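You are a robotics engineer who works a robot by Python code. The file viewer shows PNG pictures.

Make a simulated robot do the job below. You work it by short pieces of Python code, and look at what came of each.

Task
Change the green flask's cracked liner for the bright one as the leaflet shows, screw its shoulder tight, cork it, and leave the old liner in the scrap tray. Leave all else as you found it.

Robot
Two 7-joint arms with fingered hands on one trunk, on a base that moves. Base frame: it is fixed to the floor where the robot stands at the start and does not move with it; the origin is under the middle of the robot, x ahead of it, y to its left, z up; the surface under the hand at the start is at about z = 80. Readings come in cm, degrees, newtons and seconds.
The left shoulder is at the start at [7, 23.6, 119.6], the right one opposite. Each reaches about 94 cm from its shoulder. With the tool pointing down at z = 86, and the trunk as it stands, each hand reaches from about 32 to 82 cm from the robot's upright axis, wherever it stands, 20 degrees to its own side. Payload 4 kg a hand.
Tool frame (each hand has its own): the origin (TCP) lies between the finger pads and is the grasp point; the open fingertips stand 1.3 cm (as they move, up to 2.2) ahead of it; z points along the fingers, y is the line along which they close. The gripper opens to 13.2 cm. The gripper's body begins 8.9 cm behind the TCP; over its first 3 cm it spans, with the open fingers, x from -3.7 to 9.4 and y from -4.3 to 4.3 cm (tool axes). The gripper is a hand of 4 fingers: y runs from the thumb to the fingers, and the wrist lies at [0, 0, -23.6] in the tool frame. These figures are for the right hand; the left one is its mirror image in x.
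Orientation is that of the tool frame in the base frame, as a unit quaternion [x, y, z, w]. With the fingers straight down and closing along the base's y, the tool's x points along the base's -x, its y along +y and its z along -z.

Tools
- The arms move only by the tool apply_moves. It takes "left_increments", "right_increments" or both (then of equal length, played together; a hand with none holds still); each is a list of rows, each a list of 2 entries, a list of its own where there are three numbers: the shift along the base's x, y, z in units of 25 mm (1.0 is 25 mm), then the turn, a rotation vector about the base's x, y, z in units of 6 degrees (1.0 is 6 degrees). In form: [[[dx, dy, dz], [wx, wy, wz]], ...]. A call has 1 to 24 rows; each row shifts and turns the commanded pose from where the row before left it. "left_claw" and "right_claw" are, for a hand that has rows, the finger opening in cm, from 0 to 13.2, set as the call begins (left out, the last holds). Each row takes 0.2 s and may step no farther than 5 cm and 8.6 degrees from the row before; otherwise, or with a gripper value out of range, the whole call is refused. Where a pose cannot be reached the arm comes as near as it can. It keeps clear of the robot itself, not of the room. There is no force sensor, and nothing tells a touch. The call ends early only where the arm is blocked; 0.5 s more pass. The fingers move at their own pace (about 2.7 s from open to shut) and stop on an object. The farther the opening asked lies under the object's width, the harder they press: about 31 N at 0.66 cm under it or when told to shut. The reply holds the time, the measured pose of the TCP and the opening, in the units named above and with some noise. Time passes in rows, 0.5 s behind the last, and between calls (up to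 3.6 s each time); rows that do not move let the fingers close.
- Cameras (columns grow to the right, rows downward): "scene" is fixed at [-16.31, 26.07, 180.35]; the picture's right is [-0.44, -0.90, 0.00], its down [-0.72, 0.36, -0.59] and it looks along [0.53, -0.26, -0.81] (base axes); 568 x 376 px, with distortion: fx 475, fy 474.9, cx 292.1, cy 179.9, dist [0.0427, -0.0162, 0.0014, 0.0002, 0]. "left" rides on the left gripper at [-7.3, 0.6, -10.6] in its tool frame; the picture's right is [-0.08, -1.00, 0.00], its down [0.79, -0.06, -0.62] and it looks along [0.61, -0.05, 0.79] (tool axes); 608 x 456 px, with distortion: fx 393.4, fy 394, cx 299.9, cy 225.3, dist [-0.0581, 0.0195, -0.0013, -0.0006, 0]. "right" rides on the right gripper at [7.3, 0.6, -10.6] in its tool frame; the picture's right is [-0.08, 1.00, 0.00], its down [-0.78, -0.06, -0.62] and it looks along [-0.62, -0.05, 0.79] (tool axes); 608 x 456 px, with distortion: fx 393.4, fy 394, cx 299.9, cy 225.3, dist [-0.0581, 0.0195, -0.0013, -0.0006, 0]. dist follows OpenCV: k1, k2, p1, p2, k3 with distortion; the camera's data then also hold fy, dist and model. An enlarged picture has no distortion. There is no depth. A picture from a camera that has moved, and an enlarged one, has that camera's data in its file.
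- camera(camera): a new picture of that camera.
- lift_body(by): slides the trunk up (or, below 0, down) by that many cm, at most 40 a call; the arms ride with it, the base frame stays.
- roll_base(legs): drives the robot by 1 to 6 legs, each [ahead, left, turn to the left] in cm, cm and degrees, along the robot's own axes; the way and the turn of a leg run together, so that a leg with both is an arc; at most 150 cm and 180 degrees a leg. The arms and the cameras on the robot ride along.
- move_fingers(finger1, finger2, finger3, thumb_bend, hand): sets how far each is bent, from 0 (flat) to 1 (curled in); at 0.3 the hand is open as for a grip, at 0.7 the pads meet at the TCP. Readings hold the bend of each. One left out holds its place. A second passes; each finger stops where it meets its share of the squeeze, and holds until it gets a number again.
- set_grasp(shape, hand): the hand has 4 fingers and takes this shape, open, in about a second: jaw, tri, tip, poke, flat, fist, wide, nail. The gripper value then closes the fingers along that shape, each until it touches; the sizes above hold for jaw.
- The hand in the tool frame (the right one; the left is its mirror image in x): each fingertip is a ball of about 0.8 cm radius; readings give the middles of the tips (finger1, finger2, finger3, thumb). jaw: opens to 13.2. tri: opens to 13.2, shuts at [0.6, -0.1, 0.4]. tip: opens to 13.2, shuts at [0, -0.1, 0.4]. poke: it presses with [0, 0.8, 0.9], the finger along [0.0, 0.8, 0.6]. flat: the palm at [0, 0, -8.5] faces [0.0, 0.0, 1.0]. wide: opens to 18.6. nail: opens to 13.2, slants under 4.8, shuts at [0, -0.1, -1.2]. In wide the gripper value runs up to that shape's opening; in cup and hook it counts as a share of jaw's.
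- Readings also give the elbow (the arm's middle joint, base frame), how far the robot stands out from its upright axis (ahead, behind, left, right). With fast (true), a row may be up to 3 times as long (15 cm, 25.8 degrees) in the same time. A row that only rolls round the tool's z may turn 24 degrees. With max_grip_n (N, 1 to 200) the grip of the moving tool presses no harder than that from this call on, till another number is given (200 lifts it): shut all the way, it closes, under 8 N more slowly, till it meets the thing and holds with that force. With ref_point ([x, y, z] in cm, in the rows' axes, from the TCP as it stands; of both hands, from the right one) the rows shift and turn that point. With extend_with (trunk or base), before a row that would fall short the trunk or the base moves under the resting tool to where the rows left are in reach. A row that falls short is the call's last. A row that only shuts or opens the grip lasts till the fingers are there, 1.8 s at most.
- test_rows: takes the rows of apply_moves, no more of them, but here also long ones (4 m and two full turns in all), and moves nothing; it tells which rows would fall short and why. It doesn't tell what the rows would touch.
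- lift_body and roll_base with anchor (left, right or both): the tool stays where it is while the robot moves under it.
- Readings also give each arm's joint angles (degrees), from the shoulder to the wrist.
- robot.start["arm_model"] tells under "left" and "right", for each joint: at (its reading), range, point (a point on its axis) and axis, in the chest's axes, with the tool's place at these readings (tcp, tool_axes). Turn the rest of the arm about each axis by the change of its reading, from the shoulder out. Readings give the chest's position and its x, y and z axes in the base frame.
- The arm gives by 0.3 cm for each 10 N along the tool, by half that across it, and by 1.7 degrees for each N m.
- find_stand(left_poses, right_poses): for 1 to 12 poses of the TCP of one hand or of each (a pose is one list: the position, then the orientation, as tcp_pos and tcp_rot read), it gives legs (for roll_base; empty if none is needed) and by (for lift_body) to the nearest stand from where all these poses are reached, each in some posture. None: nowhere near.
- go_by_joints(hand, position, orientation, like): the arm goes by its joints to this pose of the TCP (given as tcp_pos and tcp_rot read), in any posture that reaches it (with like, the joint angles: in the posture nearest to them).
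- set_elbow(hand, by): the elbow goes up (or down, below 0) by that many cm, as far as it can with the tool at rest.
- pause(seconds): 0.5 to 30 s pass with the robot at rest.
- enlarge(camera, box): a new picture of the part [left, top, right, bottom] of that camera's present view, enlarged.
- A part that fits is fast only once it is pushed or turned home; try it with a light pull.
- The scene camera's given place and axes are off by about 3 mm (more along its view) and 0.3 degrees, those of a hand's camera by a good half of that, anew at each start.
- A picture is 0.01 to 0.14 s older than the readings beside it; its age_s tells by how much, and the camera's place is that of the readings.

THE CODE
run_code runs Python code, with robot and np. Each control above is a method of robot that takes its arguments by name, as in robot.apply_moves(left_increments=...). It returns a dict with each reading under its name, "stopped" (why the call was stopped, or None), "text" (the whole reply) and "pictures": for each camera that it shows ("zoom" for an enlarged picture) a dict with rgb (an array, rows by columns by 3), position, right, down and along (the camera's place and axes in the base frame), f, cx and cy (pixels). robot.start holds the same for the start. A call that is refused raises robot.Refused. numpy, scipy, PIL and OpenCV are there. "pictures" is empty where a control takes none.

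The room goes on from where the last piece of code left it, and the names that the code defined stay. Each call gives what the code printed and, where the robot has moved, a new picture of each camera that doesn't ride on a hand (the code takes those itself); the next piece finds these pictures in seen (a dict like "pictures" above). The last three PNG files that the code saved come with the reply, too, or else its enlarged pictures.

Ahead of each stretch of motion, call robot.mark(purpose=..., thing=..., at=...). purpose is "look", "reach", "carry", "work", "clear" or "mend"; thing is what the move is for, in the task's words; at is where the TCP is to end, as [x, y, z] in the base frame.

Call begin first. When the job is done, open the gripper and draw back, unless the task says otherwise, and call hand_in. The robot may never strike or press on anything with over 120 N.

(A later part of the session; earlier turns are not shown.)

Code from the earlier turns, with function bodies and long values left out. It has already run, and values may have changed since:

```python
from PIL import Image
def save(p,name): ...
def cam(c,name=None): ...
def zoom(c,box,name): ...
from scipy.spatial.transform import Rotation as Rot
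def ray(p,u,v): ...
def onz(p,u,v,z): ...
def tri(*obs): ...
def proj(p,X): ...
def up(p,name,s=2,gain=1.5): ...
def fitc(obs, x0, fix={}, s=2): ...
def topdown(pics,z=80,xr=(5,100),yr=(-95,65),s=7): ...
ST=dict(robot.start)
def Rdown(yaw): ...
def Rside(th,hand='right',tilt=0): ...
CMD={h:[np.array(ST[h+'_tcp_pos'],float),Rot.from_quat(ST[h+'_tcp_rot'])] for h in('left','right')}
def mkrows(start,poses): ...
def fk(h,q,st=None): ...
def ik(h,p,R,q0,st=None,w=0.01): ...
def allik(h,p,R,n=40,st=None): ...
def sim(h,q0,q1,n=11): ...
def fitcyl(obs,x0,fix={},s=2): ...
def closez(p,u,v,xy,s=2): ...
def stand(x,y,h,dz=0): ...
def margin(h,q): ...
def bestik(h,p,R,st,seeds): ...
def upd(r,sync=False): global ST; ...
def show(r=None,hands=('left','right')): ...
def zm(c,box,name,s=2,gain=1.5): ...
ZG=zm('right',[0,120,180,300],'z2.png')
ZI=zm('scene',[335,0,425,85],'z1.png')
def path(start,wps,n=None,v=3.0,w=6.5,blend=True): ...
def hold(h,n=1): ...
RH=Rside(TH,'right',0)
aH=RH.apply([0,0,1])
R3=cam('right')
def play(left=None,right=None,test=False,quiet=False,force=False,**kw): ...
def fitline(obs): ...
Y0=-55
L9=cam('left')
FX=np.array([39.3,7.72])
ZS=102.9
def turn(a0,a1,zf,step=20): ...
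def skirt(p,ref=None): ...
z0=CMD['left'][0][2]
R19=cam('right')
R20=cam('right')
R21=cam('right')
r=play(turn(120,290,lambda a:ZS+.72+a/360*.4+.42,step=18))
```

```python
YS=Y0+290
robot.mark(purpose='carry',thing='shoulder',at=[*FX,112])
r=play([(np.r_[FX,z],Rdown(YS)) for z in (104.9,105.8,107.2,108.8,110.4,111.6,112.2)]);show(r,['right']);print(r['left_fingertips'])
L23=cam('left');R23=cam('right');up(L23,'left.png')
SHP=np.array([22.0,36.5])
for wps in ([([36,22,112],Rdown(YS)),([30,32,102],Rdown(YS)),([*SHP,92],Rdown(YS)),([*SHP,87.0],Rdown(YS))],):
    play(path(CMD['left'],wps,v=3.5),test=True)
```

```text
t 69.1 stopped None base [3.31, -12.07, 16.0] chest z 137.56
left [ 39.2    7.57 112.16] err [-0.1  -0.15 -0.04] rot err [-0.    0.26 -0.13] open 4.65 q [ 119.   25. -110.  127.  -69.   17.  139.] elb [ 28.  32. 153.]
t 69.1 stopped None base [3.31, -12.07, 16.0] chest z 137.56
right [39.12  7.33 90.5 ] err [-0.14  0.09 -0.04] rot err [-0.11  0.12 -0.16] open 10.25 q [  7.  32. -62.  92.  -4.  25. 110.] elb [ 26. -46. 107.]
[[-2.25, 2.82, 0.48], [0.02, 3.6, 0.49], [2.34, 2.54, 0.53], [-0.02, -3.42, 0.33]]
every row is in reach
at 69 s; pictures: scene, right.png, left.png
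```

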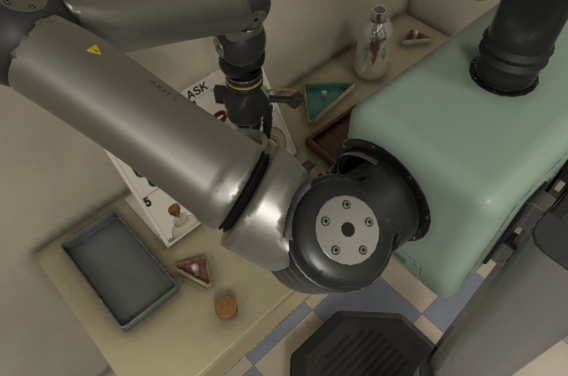

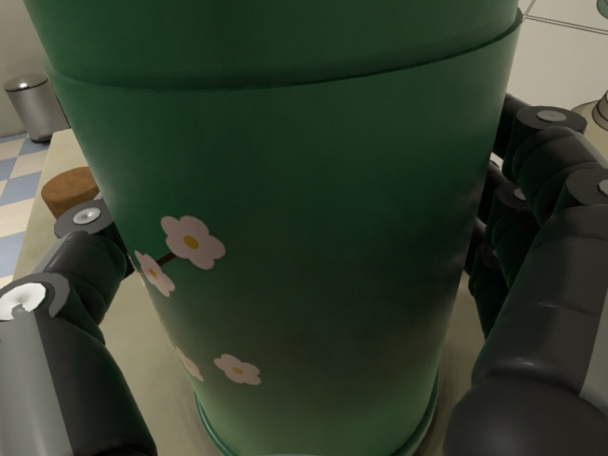

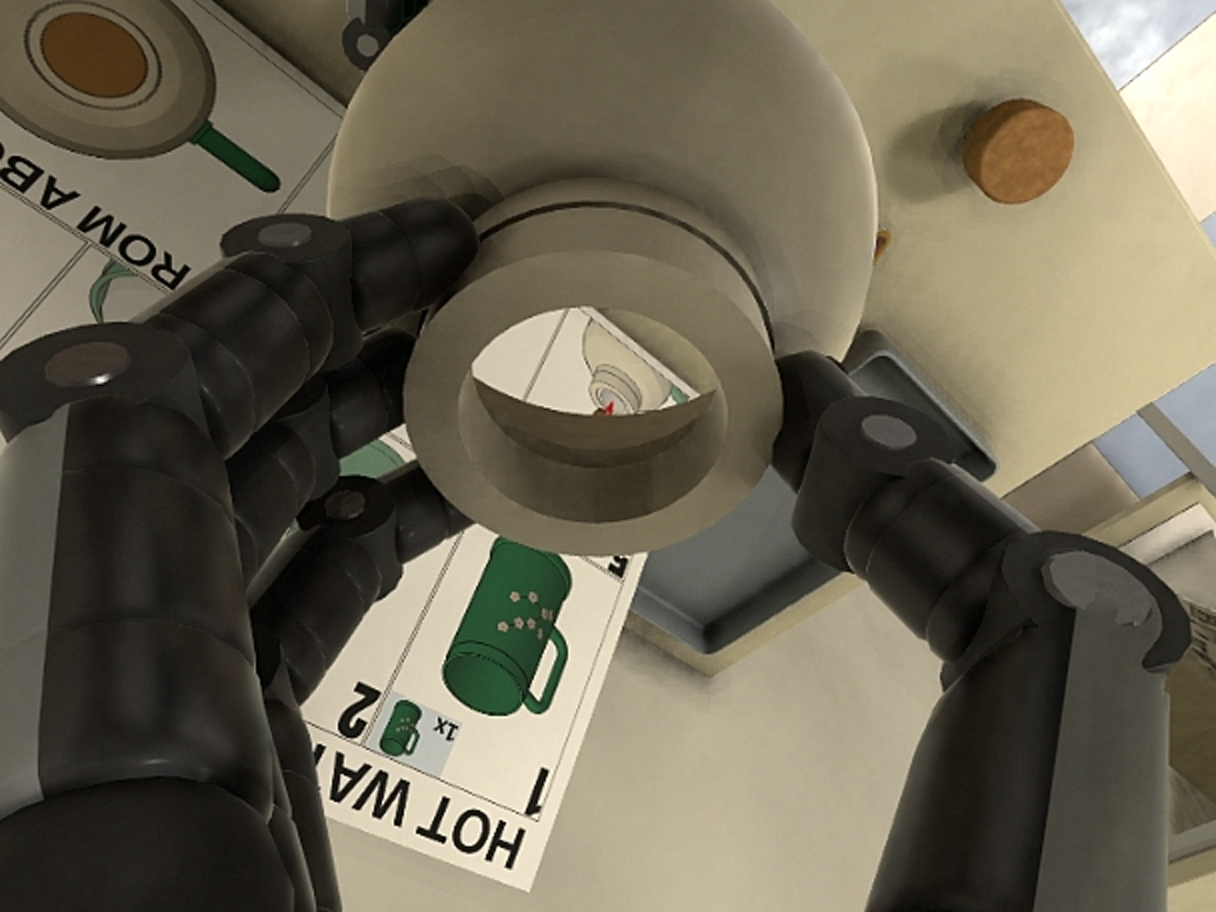

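```python
robot.mark(purpose='carry',thing='shoulder',at=[*SHP,86.8])
pl=path(CMD['left'],[([36,22,112],Rdown(YS)),([30,32,102],Rdown(YS)),([*SHP,92],Rdown(YS)),([*SHP,87.6],Rdown(YS))],v=3.5)+[(np.r_[SHP,z],Rdown(YS)) for z in(87.1,86.8)]
r=play(pl);print(r['left_fingertips'])
L24=cam('left');R24=cam('right');up(L24,'left.png')
ZN=zm('scene',[215,140,305,205],'z1.png')
```

```text
t 72.9 stopped None base [3.31, -12.07, 16.0] chest z 137.38
left [21.81 36.48 86.94] err [-0.19 -0.02  0.14] rot err [ 0.11 -0.2  -0.08] open 4.65 q [  87.   81. -128.  120.  -53.  -20.   71.] elb [  1.  48. 135.]
[[-2.29, 2.75, 0.52], [0.04, 3.51, 0.5], [2.28, 2.49, 0.53], [-0.02, -3.42, 0.33]]
at 73 s; pictures: scene, right.png, left.png, z1.png
```

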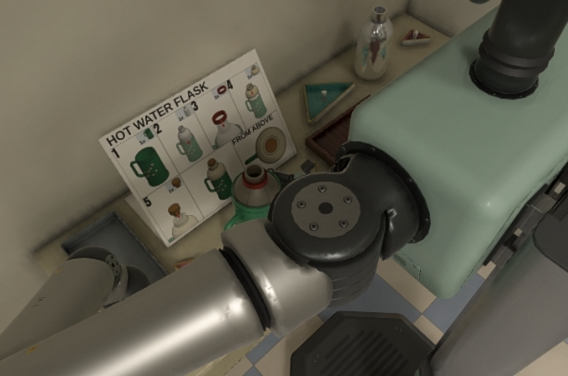

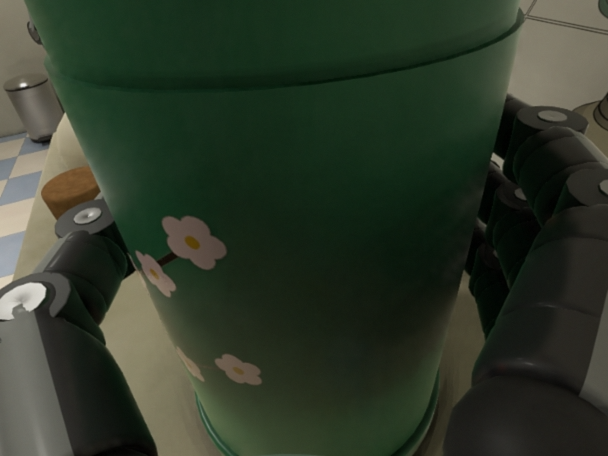

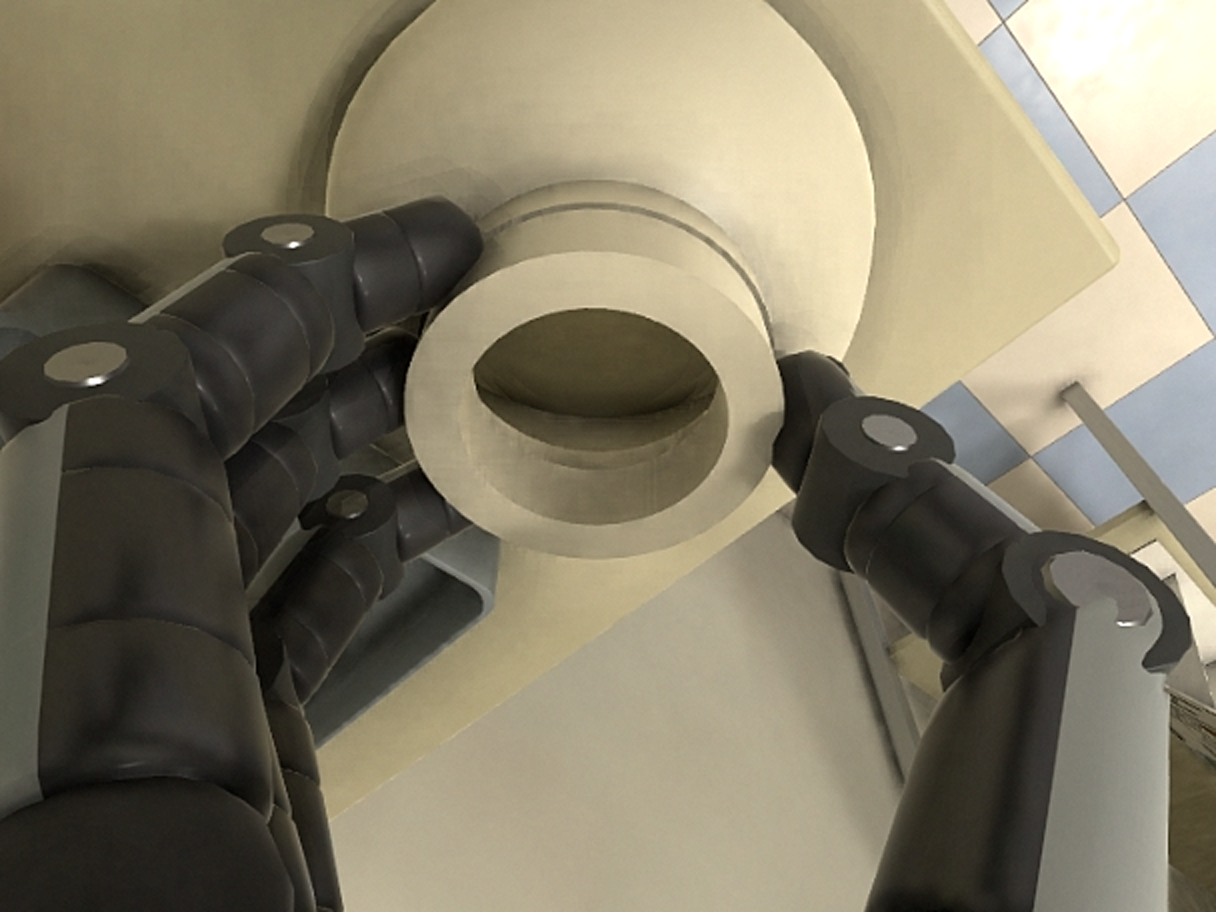

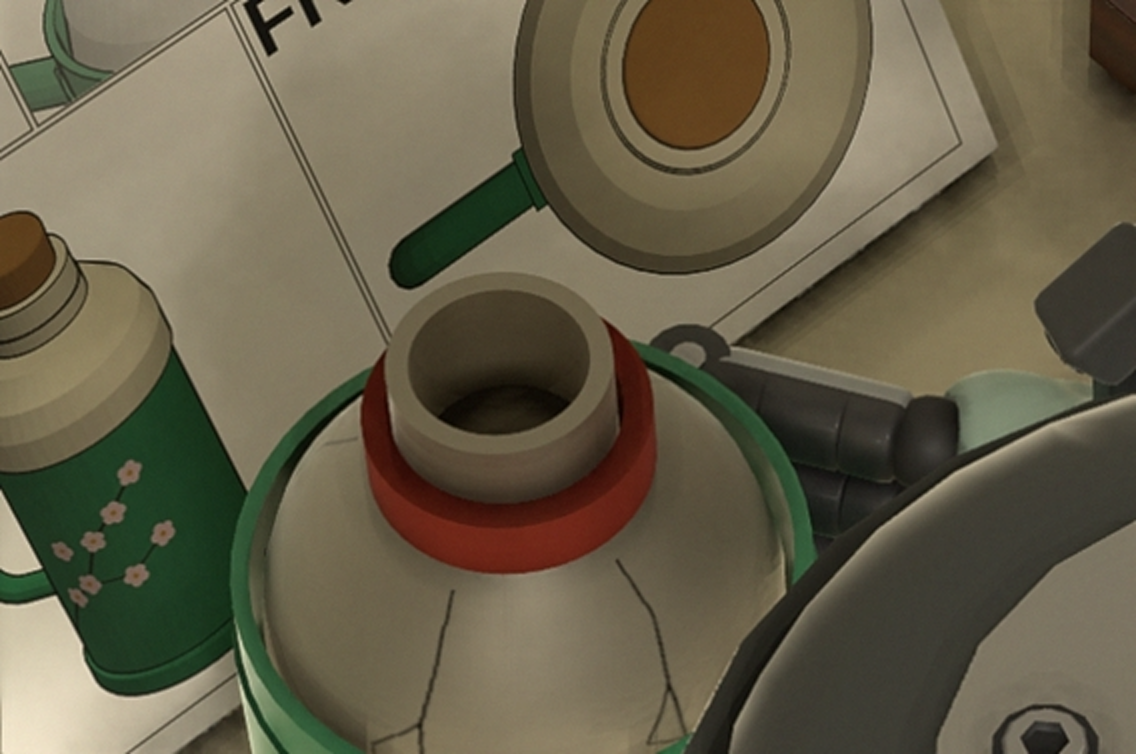

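```python
a=fitc([(ZN,[(384,365),(500,272),(615,360),(500,453)])],[39.3,7.1,103.2,2],{'z':103.3});print('liner top',a)
x,y=a[0][:2]
print('inner',fitc([(ZN,[(408,362),(498,289),(590,360),(500,435)])],[x,y,103.2,2],{'z':103.3}))
print('ring top',fitc([(ZN,[(361,405),(378,465),(510,527),(630,480),(655,400),(620,332)])],[x,y,102,2.6],{'x':x}))
print('ring top in',fitc([(ZN,[(510,503),(420,470),(600,462),(622,400)])],[x,y,102,2.1],{'x':x}))
print('ring bot',fitc([(ZN,[(372,490),(420,548),(510,573),(600,548),(652,480)])],[x,y,101,2.6],{'x':x}))
print('rim out',fitc([(ZN,[(231,580),(270,450),(365,372),(650,345),(760,420),(815,545),(300,730)])],[x,y,97.5,5.4],{'x':x}))
print('rim in',fitc([(ZN,[(249,580),(290,452),(362,395),(655,365),(745,430),(795,545),(320,725)])],[x,y,97.5,5.1],{'x':x}))
# new liner
b=fitc([(ZI,[(499,87),(565,49),(630,88),(563,125)]),(ZG,[(0,697),(100,735),(150,800),(90,838),(10,812)])],[75,-45,102,2]);print('new top',b)
```

```text
liner top (array([ 39.18,   7.15, 103.3 ,   2.01]), np.float64(0.017))
inner (array([ 39.19,   7.16, 103.3 ,   1.6 ]), np.float64(0.005))
ring top (array([ 39.18,   7.06, 101.82,   2.6 ]), np.float64(0.044))
ring top in (array([ 39.18,   7.06, 101.78,   2.  ]), np.float64(0.007))
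ring bot (array([ 39.18,   7.09, 100.47,   2.59]), np.float64(0.018))
rim out (array([39.18,  7.11, 97.24,  5.38]), np.float64(0.029))
rim in (array([39.18,  7.12, 97.19,  5.04]), np.float64(0.038))
new top (array([ 73.1 , -44.09, 104.22,   1.85]), np.float64(0.179))
at 73 s; pictures: none, as the robot has not moved
```

```python
SH_ON=np.array(ST['left_tcp_pos'])
robot.mark(purpose='clear',thing='shoulder',at=[*SHP,92])
r=play(hold('left'),left_claw=8.0,quiet=True);assert r['left_opening']>7
L25=cam('left')
pl=path(CMD['left'],[([*SHP,92],Rdown(YS)),([30,30,102],Rdown(YS)),([36,18,108],Rdown(YS)),([*FX,108],Rdown(YS))],v=3.8)
robot.mark(purpose='reach',thing='cracked liner',at=[*FX,103.2])
r=play(pl)
L26=cam('left');ZO=zm('left',[180,0,420,230],'z1.png');up(L25,'z2.png',1,1.2)
```

```text
t 79.0 stopped None base [3.31, -12.08, 16.0] chest z 137.62
left [ 39.22   7.69 108.01] err [-0.08 -0.03  0.01] rot err [-0.    0.26 -0.08] open 8.11 q [ 111.   25. -110.  126.  -70.    9.  138.] elb [ 30.  33. 148.]
at 79 s; pictures: scene, left.png, z1.png, z2.png
```

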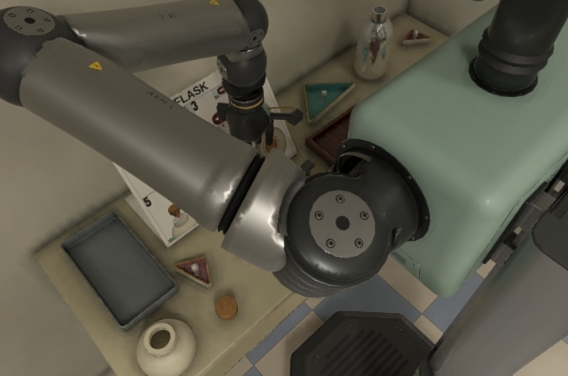

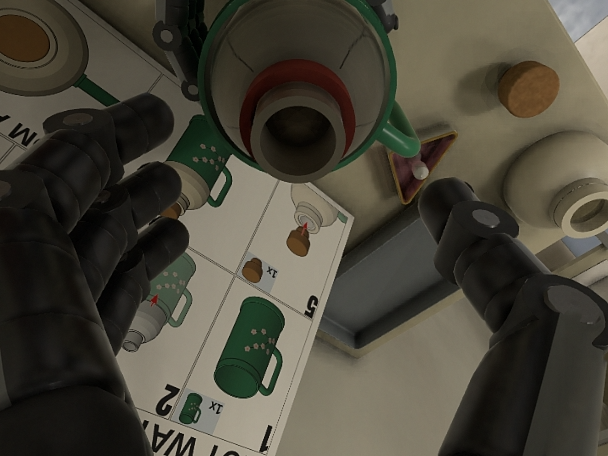

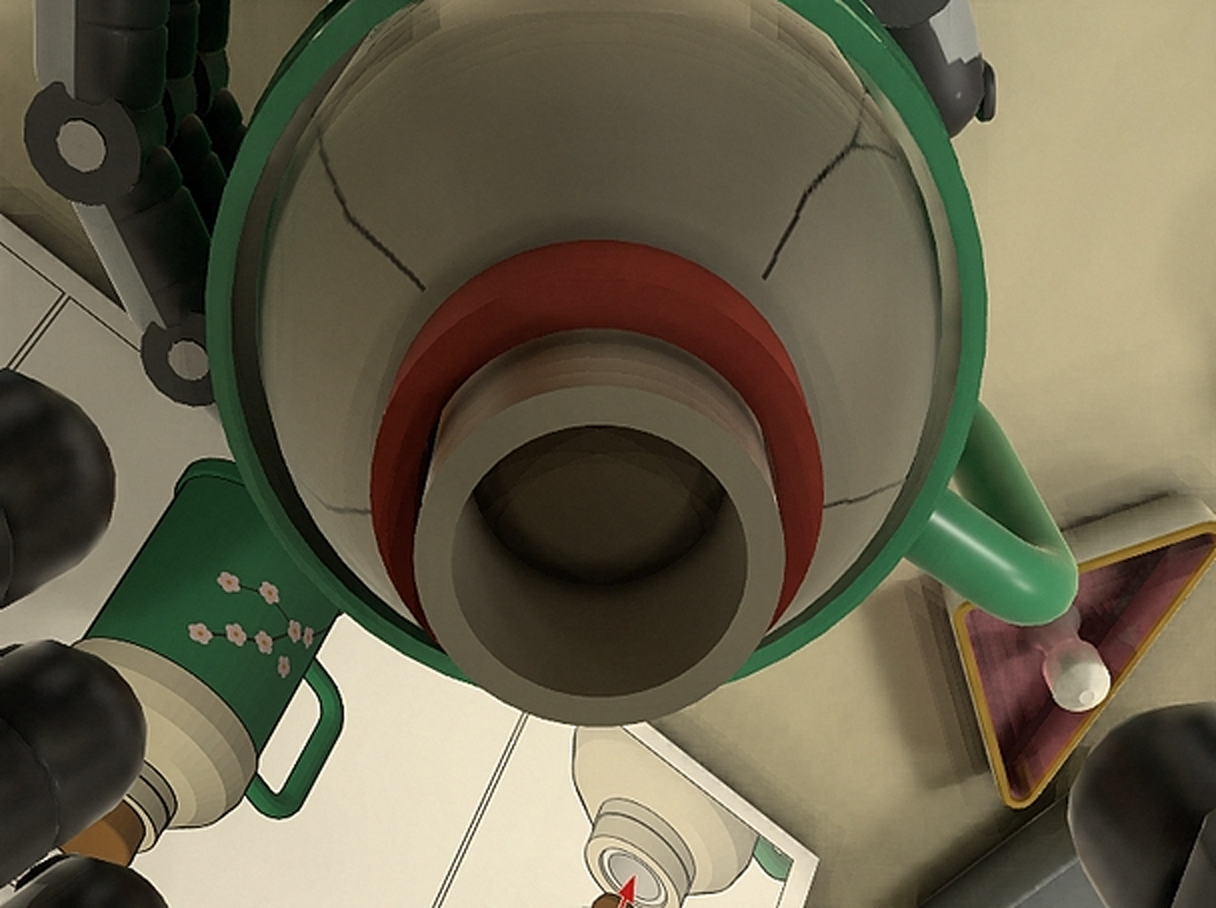

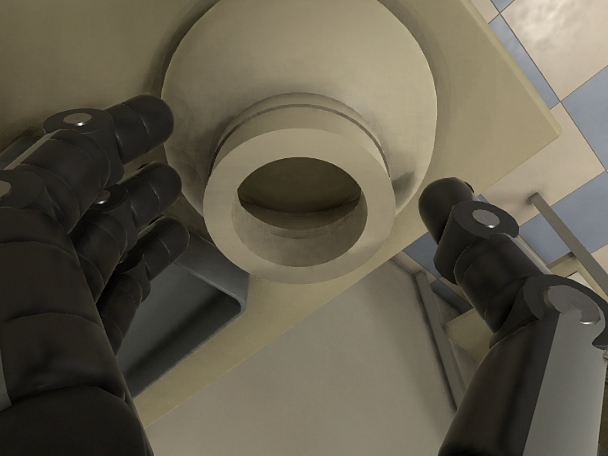

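```python
inO=[(452,560),(600,425),(748,558),(600,697)];outO=[(413,560),(600,386),(786,555),(600,726)]
in9=[(516,283),(593,215),(668,283),(592,354)]
inN=[(408,362),(498,289),(590,360),(500,435)]
print(fitc([(ZO,inO),(L9,in9)],[39.3,7.6,103.3,1.6]))
print('r-fixed',fitc([(ZO,outO)],[39.3,7.6,103.3,2],{'r':2.0}),fitc([(ZO,inO)],[39.3,7.6,103.3,1.6],{'r':1.6}),fitc([(L9,in9)],[39.3,7.6,103.3,1.6],{'r':1.6}))
print('ring top',fitc([(ZO,[(371,490),(385,580),(823,490),(800,590),(600,288),(450,340)])],[39.3,7.6,101.8,2.6],{'r':2.6}))
print('rim',fitc([(ZO,[(206,310),(240,460),(340,612),(450,672),(780,660),(900,560),(987,290),(950,140),(255,110)])],[39.3,7.6,97.2,5.4],{'r':5.4}))
print('shoulder on table',fitc([(L25,[(203,203),(298,128),(394,203),(298,283)])],[22,36.5,87.7,3],{'r':2.96},s=1),SH_ON)
print('shoulder in hand',fitc([(L23,[(404,400),(595,251),(784,400),(595,557)])],[39,7.5,113,3],{'r':2.96}),L23['position'])
```

```text
(array([ 39.31,   7.76, 103.67,   1.57]), np.float64(0.022))
r-fixed (array([ 39.4 ,   7.86, 103.33,   2.  ]), np.float64(0.01)) (array([ 39.4 ,   7.88, 103.3 ,   1.6 ]), np.float64(0.0)) (array([ 39.26,   7.84, 103.52,   1.6 ]), np.float64(0.0))
ring top (array([ 39.47,   7.91, 101.94,   2.6 ]), np.float64(0.013))
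rim (array([39.42,  7.84, 97.19,  5.4 ]), np.float64(0.038))
shoulder on table (array([21.94, 36.53, 87.45,  2.96]), np.float64(0.001)) [21.81 36.48 86.94]
shoulder in hand (array([ 39.17,   7.66, 112.76,   2.96]), np.float64(0.023)) [ 35.4    1.34 122.8 ]
at 79 s; pictures: none, as the robot has not moved
```

```python
LX=np.array([39.38,7.85]);ZL_=103.3
robot.mark(purpose='reach',thing='cracked liner',at=[*LX,ZL_])
r=play(path(CMD['left'],[([*LX,ZL_],Rdown(YS))],n=5),left_claw=6.2,quiet=True)
r=play(hold('left'),left_claw=1.5,max_grip_n=22);print(r['left_fingertips'])
L27=cam('left');OL_IN=np.array(r['left_tcp_pos'])
robot.mark(purpose='carry',thing='cracked liner',at=[*LX,121.5])
r=play([(np.r_[LX,ZL_+d],Rdown(YS)) for d in (.3,.9,1.7,2.5,3)]);show(r,['right']);print(r['left_fingertips'])
L28=cam('left')
Image.fromarray(np.clip(np.hstack([L27['rgb'],L28['rgb']])*1.5,0,255).astype(np.uint8)).save('z1.png')
```

```text
t 82.0 stopped None base [3.31, -12.07, 16.0] chest z 137.62
left [ 39.32   7.67 103.37] err [-0.06 -0.18  0.07] rot err [-0.2  -0.11 -0.13] open 3.28 q [ 105.   24. -113.  124.  -68.    2.  136.] elb [ 31.  33. 145.]
[[-2.35, 2.18, 0.46], [-0.02, 2.9, 0.53], [2.35, 1.93, 0.32], [-0.02, -2.3, 0.28]]
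t 83.4 stopped None base [3.31, -12.07, 16.0] chest z 137.66
left [ 39.31   7.89 106.25] err [-0.07  0.04 -0.05] rot err [ 0.1   0.05 -0.13] open 3.2 q [ 109.   25. -111.  125.  -70.    6.  137.] elb [ 30.  33. 147.]
t 83.4 stopped None base [3.31, -12.07, 16.0] chest z 137.66
right [39.13  7.35 90.5 ] err [-0.13  0.11 -0.04] rot err [-0.11  0.12 -0.16] open 10.2 q [  8.  32. -62.  92.  -4.  25. 110.] elb [ 26. -46. 107.]
[[-2.35, 2.18, 0.46], [-0.02, 2.9, 0.53], [2.35, 1.93, 0.32], [-0.02, -2.3, 0.28]]
at 83 s; pictures: scene, left.png, z1.png
```

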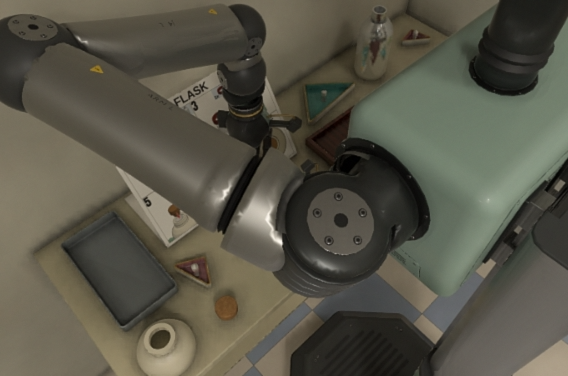

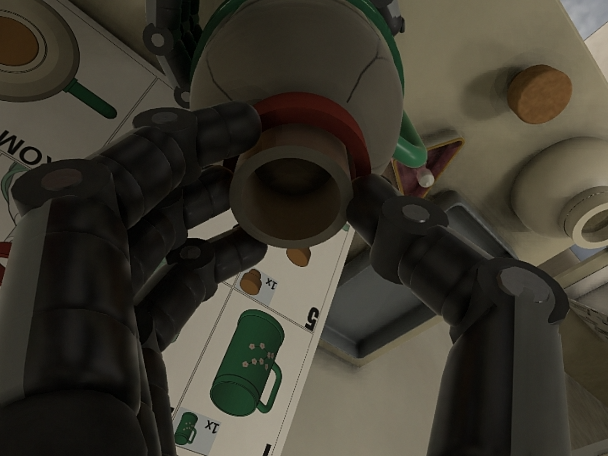

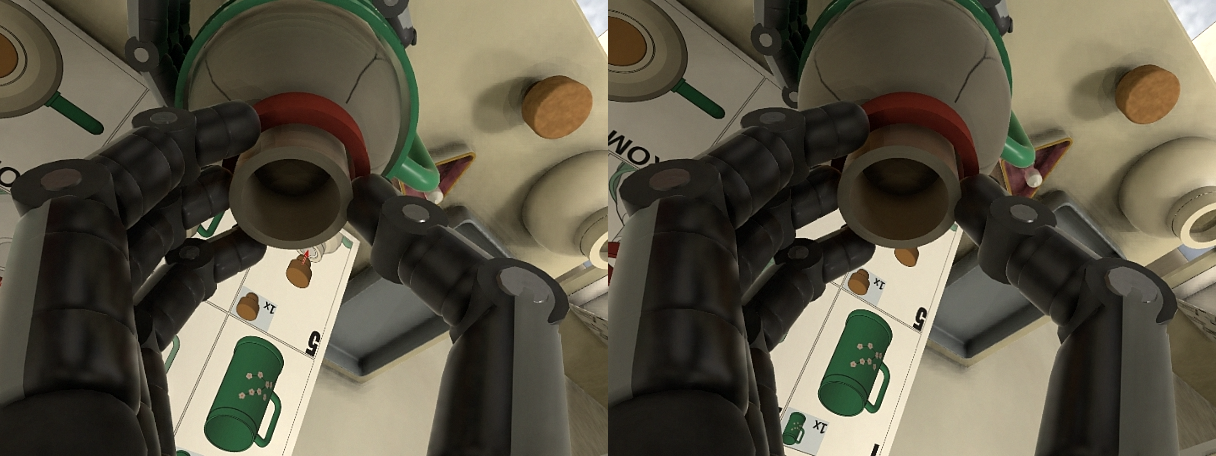

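```python
TR=np.array([43.2,39.8])
r=play(path(CMD['left'],[([*LX,121.8],Rdown(YS))],v=2.6));print(r['left_fingertips'])
L29=cam('left');up(L29,'z1.png',1)
d=np.abs(L29['rgb'][140:250,230:355].astype(float)-L28['rgb'][140:250,230:355]).mean();print(d)
pl=path(CMD['left'],[([41,26,121.8],Rdown(YS)),([*TR,116],Rdown(YS)),([*TR,106],Rdown(YS))],v=3.0)
play(pl,test=True)
```

```text
t 85.5 stopped None base [3.31, -12.07, 16.0] chest z 137.48
left [ 39.4    7.81 121.65] err [ 0.02 -0.04 -0.15] rot err [ 0.05  0.15 -0.13] open 2.99 q [ 132.   27. -107.  125.  -71.   32.  136.] elb [ 24.  32. 159.]
[[-2.35, 2.18, 0.46], [-0.01, 2.89, 0.66], [2.29, 1.23, 0.29], [0.01, -2.2, 0.27]]
11.00150303030303
every row is in reach
at 85 s; pictures: scene, left.png, z1.png
```

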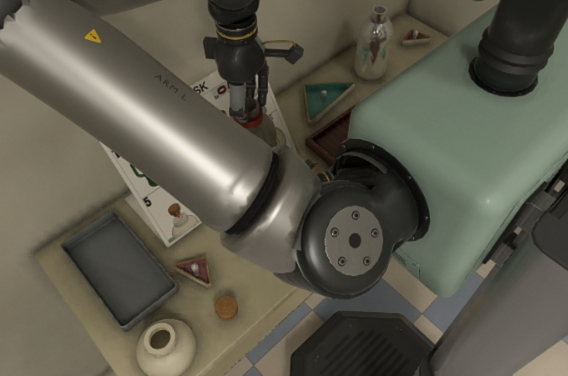

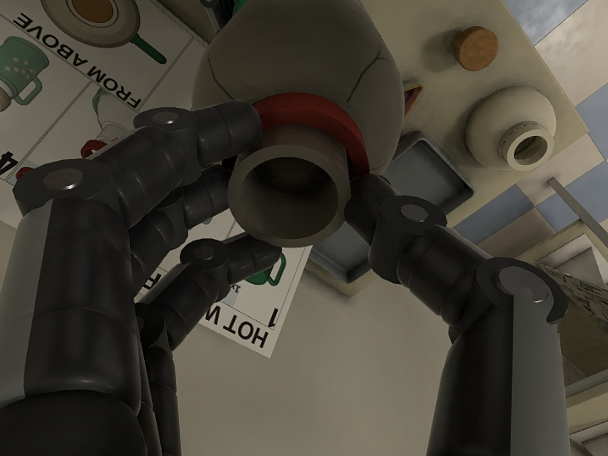

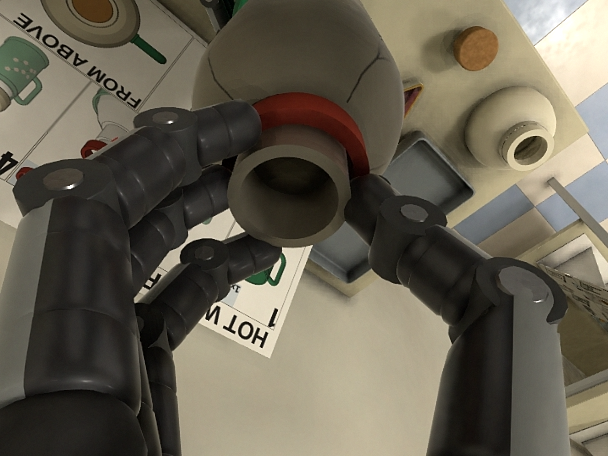

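```python
robot.mark(purpose='carry',thing='cracked liner',at=[*TR,103])
r=play(pl,hold('right'),right_claw=13.2);print(r['left_fingertips'])
L30=cam('left');R30=cam('right');up(L30,'left.png')
S30=cam('scene');ZP=zm('scene',[50,150,220,340],'z1.png')
```

```text
t 90.0 stopped None base [3.31, -12.07, 16.0] chest z 137.79
left [ 43.06  39.7  105.9 ] err [-0.14 -0.1  -0.1 ] rot err [ 0.05  0.15 -0.13] open 2.87 q [ 118.   53. -132.   98.  -69.   13.   80.] elb [ 16.  44. 146.]
right [39.37  7.2  90.39] err [ 0.11 -0.04 -0.15] rot err [-0.11  0.12 -0.16] open 13.09 q [  8.  32. -62.  91.  -4.  26. 110.] elb [ 26. -46. 107.]
[[-2.29, 2.09, 0.51], [-0.01, 2.89, 0.66], [2.29, 1.23, 0.29], [0.03, -2.33, 0.32]]
at 90 s; pictures: scene, left.png, scene.png, z1.png
```

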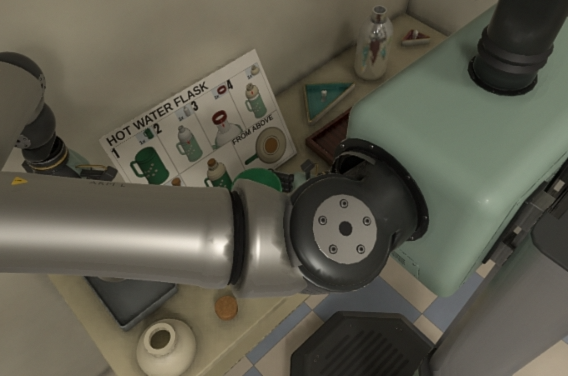

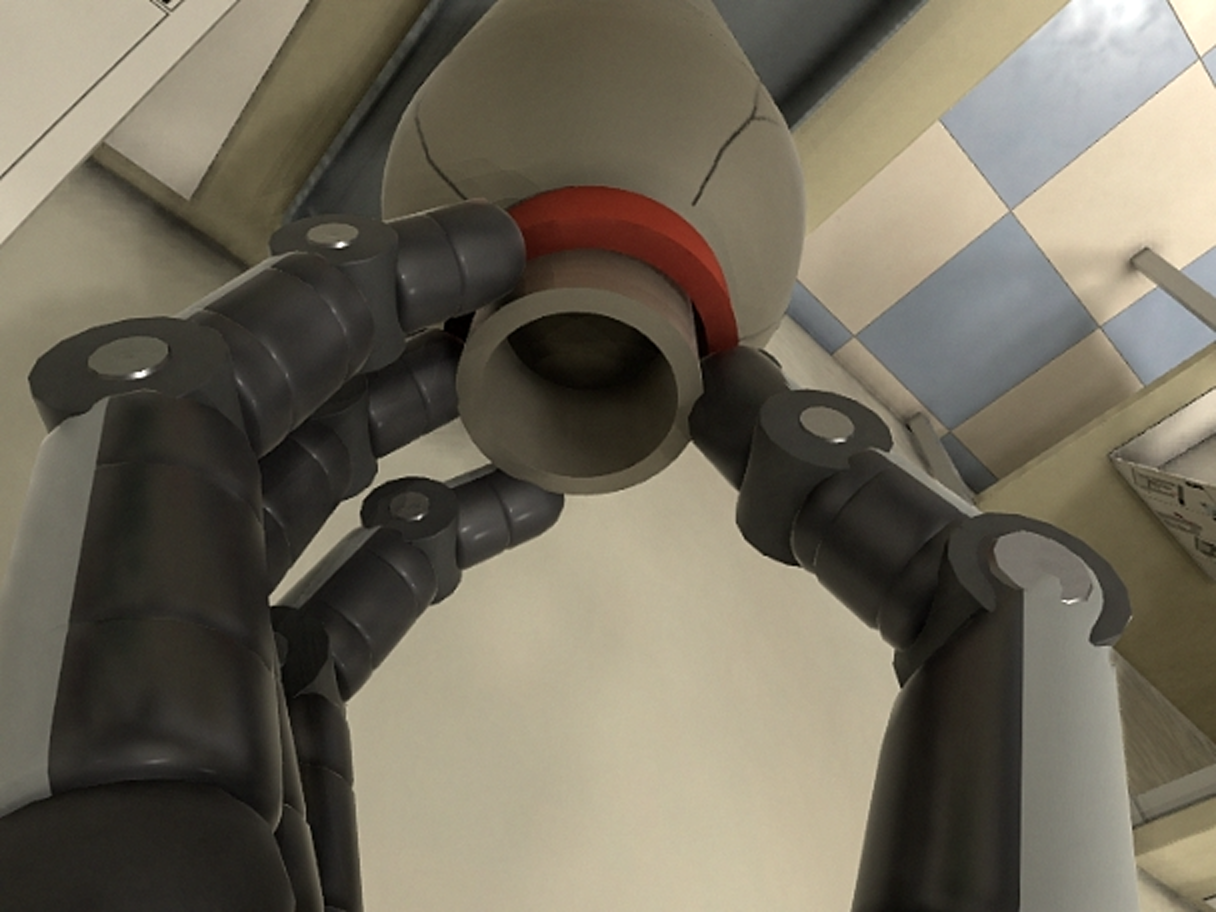

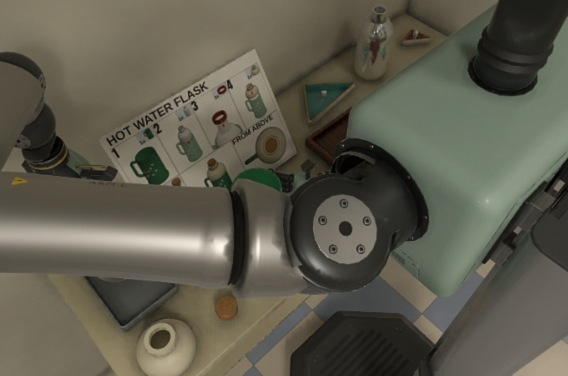

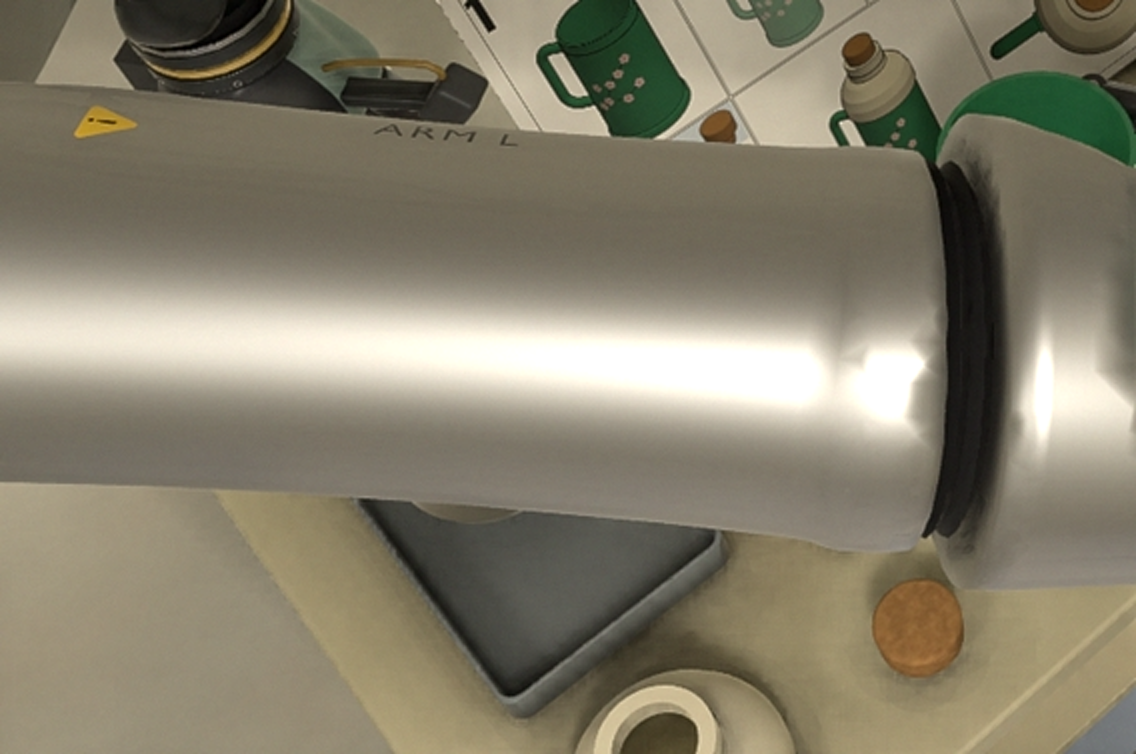

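```python
n=np.array([-np.sin(np.radians(16.5)),np.cos(np.radians(16.5))])
for nm,pts in(('rimA',[(437,5),(290,218)]),('rimB',[(925,3),(800,122)])):
    print(nm,[ (onz(L30,u/2,v/2,82.6)[:2]-TR)@n for u,v in pts])
print('liner sil',fitcyl([(L30,[(495,3),(415,95),(712,3),(775,105)])],[43,39.8,4.75],{'r':4.75}))
print('top',fitc([(L30,[(456,390),(578,288),(703,385),(582,493)])],[43,39.8,106,2],{'r':2.0}))
print('bottom scene',fitc([(ZP,[(415,505),(470,523),(520,513)])],[43,39.3,84,4.7],{'x':43.2,'y':39.2,'r':4.6}))
print('new base scene',fitc([(ZI,[(343,600),(385,675),(480,709),(570,680),(618,620)])],[75,-45,80.8,4.7],{'z':80.8}))
for nm,z,pts in(('cork',84.05,[(872,627),(918,579),(964,628),(918,677)]),):
    print(nm,fitc([(ZP,pts)],[23,22,z,2.3],{'z':z}))
```

```text
rimA [np.float64(-6.162715358693126), np.float64(-6.023278010757775)]
rimB [np.float64(7.5652493753072685), np.float64(7.5432314514871335)]
liner sil (array([43.17, 39.77,  4.75]), array([-0.15,  0.14,  0.1 , -0.11]))
top (array([ 43.5 ,  39.64, 106.04,   2.  ]), np.float64(0.005))
bottom scene (array([43.2 , 39.2 , 83.88,  4.6 ]), np.float64(0.273))
new base scene (array([ 75.81, -46.51,  80.8 ,   4.75]), np.float64(0.156))
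cork (array([22.87, 22.01, 84.05,  2.55]), np.float64(0.126))
at 90 s; pictures: none, as the robot has not moved
```

```python
r=play([(np.r_[TR,z],Rdown(YS)) for z in (105.3,104.4,103.7,103.3,103.05,102.85)]);print(r['left_fingertips'])
L31=cam('left');up(L31,'left.png')
```

```text
t 91.4 stopped None base [3.31, -12.07, 16.0] chest z 137.35
left [ 43.19  39.76 102.66] err [-0.01 -0.04 -0.19] rot err [ 0.05  0.15 -0.13] open 2.88 q [ 113.   54. -130.   97.  -68.   11.   79.] elb [ 17.  44. 144.]
[[-2.29, 2.09, 0.51], [-0.01, 2.89, 0.66], [2.29, 1.23, 0.29], [0.03, -2.33, 0.32]]
at 91 s; pictures: scene, left.png
```

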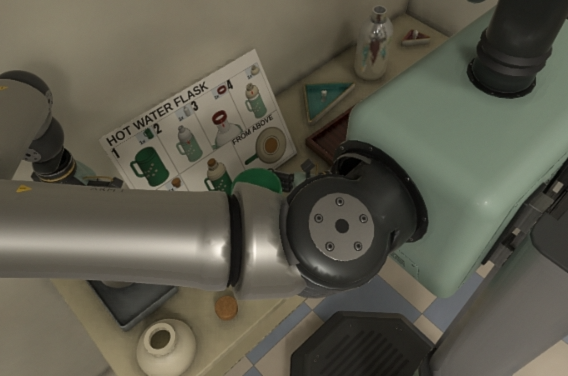

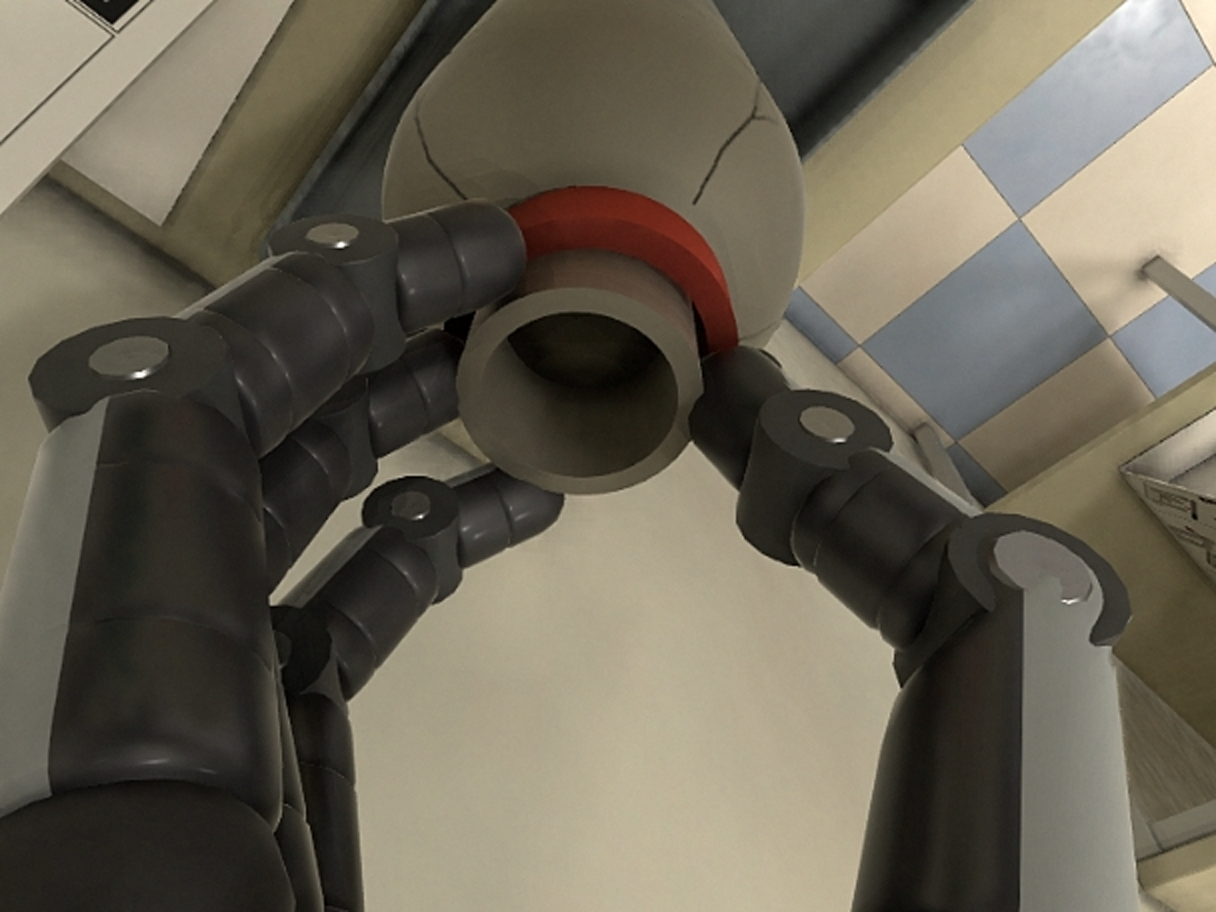

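```python
def touch(h,step=.25,thr=.03,nmax=8):
    for i in range(nmax):
        r=play(**{h:[(CMD[h][0]-[0,0,step],CMD[h][1])]},quiet=True)
        e=r[h+'_tcp_pos'][2]-CMD[h][0][2];print(round(CMD[h][0][2],2),round(e,2))
        if e>thr:return r
    print('no contact');return r
r=touch('left',.3,.02,5);show(r,['left']);print(r['left_fingertips'])
L31=cam('left');up(L31,'left.png',1);ZP=zm('scene',[70,260,190,340],'z1.png',1)
```

```text
102.55 -0.01
102.25 0.15
t 92.8 stopped None base [3.31, -12.07, 16.0] chest z 137.38
left [ 43.14  39.6  102.4 ] err [-0.06 -0.2   0.15] rot err [-0.05  0.1  -0.13] open 2.9 q [ 112.   54. -130.   97.  -67.   10.   79.] elb [ 17.  45. 144.]
[[-2.29, 2.09, 0.51], [-0.03, 2.84, 0.54], [2.29, 1.23, 0.29], [0.03, -2.33, 0.32]]
at 93 s; pictures: scene, left.png, z1.png
```

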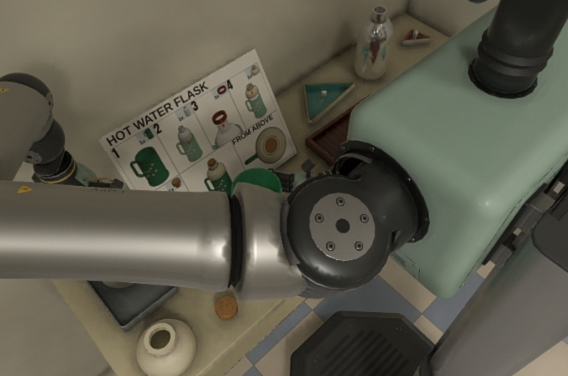

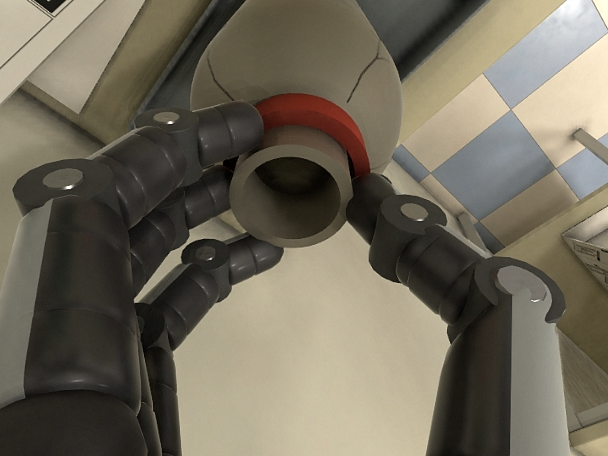

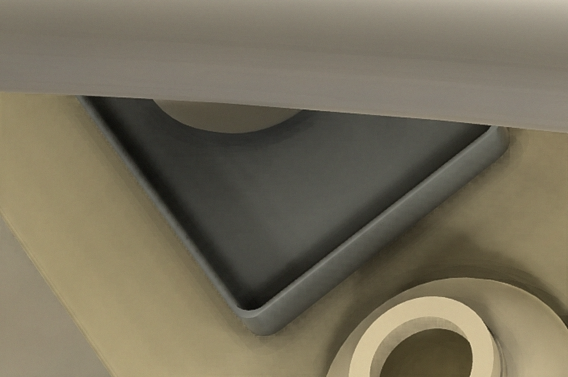

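```python
print('body',fitcyl([(R3,[(58,95),(105,195),(190,375),(514,45),(478,210),(440,365)])],[39.2,7.5,5.4],{'r':5.41},s=1)[0])
NL=np.array([75.4,-45.8])
pb=CMD['right'][0]-10*aH+[0,0,1.5]
for yw in(-60,-30,0):
  wps=[(pb,RH),([43,-17,102],Rside(80,'right',30)),([58,-33,111],Rdown(yw-25)*Rot.from_euler('y',15,degrees=True)),([*NL,109],Rdown(yw))]
  pr=path(CMD['right'],wps,v=4.2,w=7.8);print(len(pr));play(None,pr,test=True)
```

```text
body [39.24  7.51  5.41]
20
every row is in reach
22
every row is in reach
25
every row is in reach
at 93 s; pictures: scene
```

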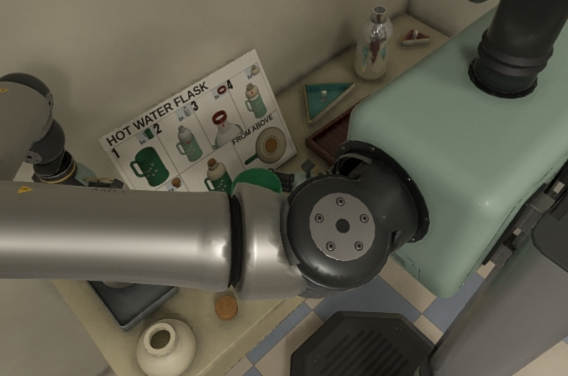

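```python
YN=-30
wps=[(pb,RH),([43,-17,102],Rside(80,'right',30)),([58,-33,111],Rdown(YN-25)*Rot.from_euler('y',15,degrees=True)),([*NL,109],Rdown(YN))]
pr=path(CMD['right'],wps,v=4.2,w=7.8)
robot.mark(purpose='reach',thing='bright liner',at=[*NL,101.5])
r=play([(np.r_[TR,102.45],Rdown(YS))],pr,left_claw=7.4)
L32=cam('left');R32=cam('right');up(L32,'left.png');ZQ=zm('right',[180,0,420,200],'z1.png');up(R32,'right.png',1,1.2)
```

```text
t 98.8 stopped None base [3.31, -12.07, 16.0] chest z 137.58
left [ 43.16  39.62 102.35] err [-0.04 -0.18 -0.1 ] rot err [ 0.05  0.15 -0.13] open 7.34 q [ 111.   54. -129.   97.  -68.   10.   79.] elb [ 16.  45. 144.]
right [ 75.41 -45.66 108.85] err [ 0.01  0.14 -0.15] rot err [-0.08  0.14 -0.02] open 13.09 q [ 113.   47. -134.   59.  -74.   27.   56.] elb [ 46. -48. 145.]
at 99 s; pictures: scene, left.png, z1.png, right.png
```

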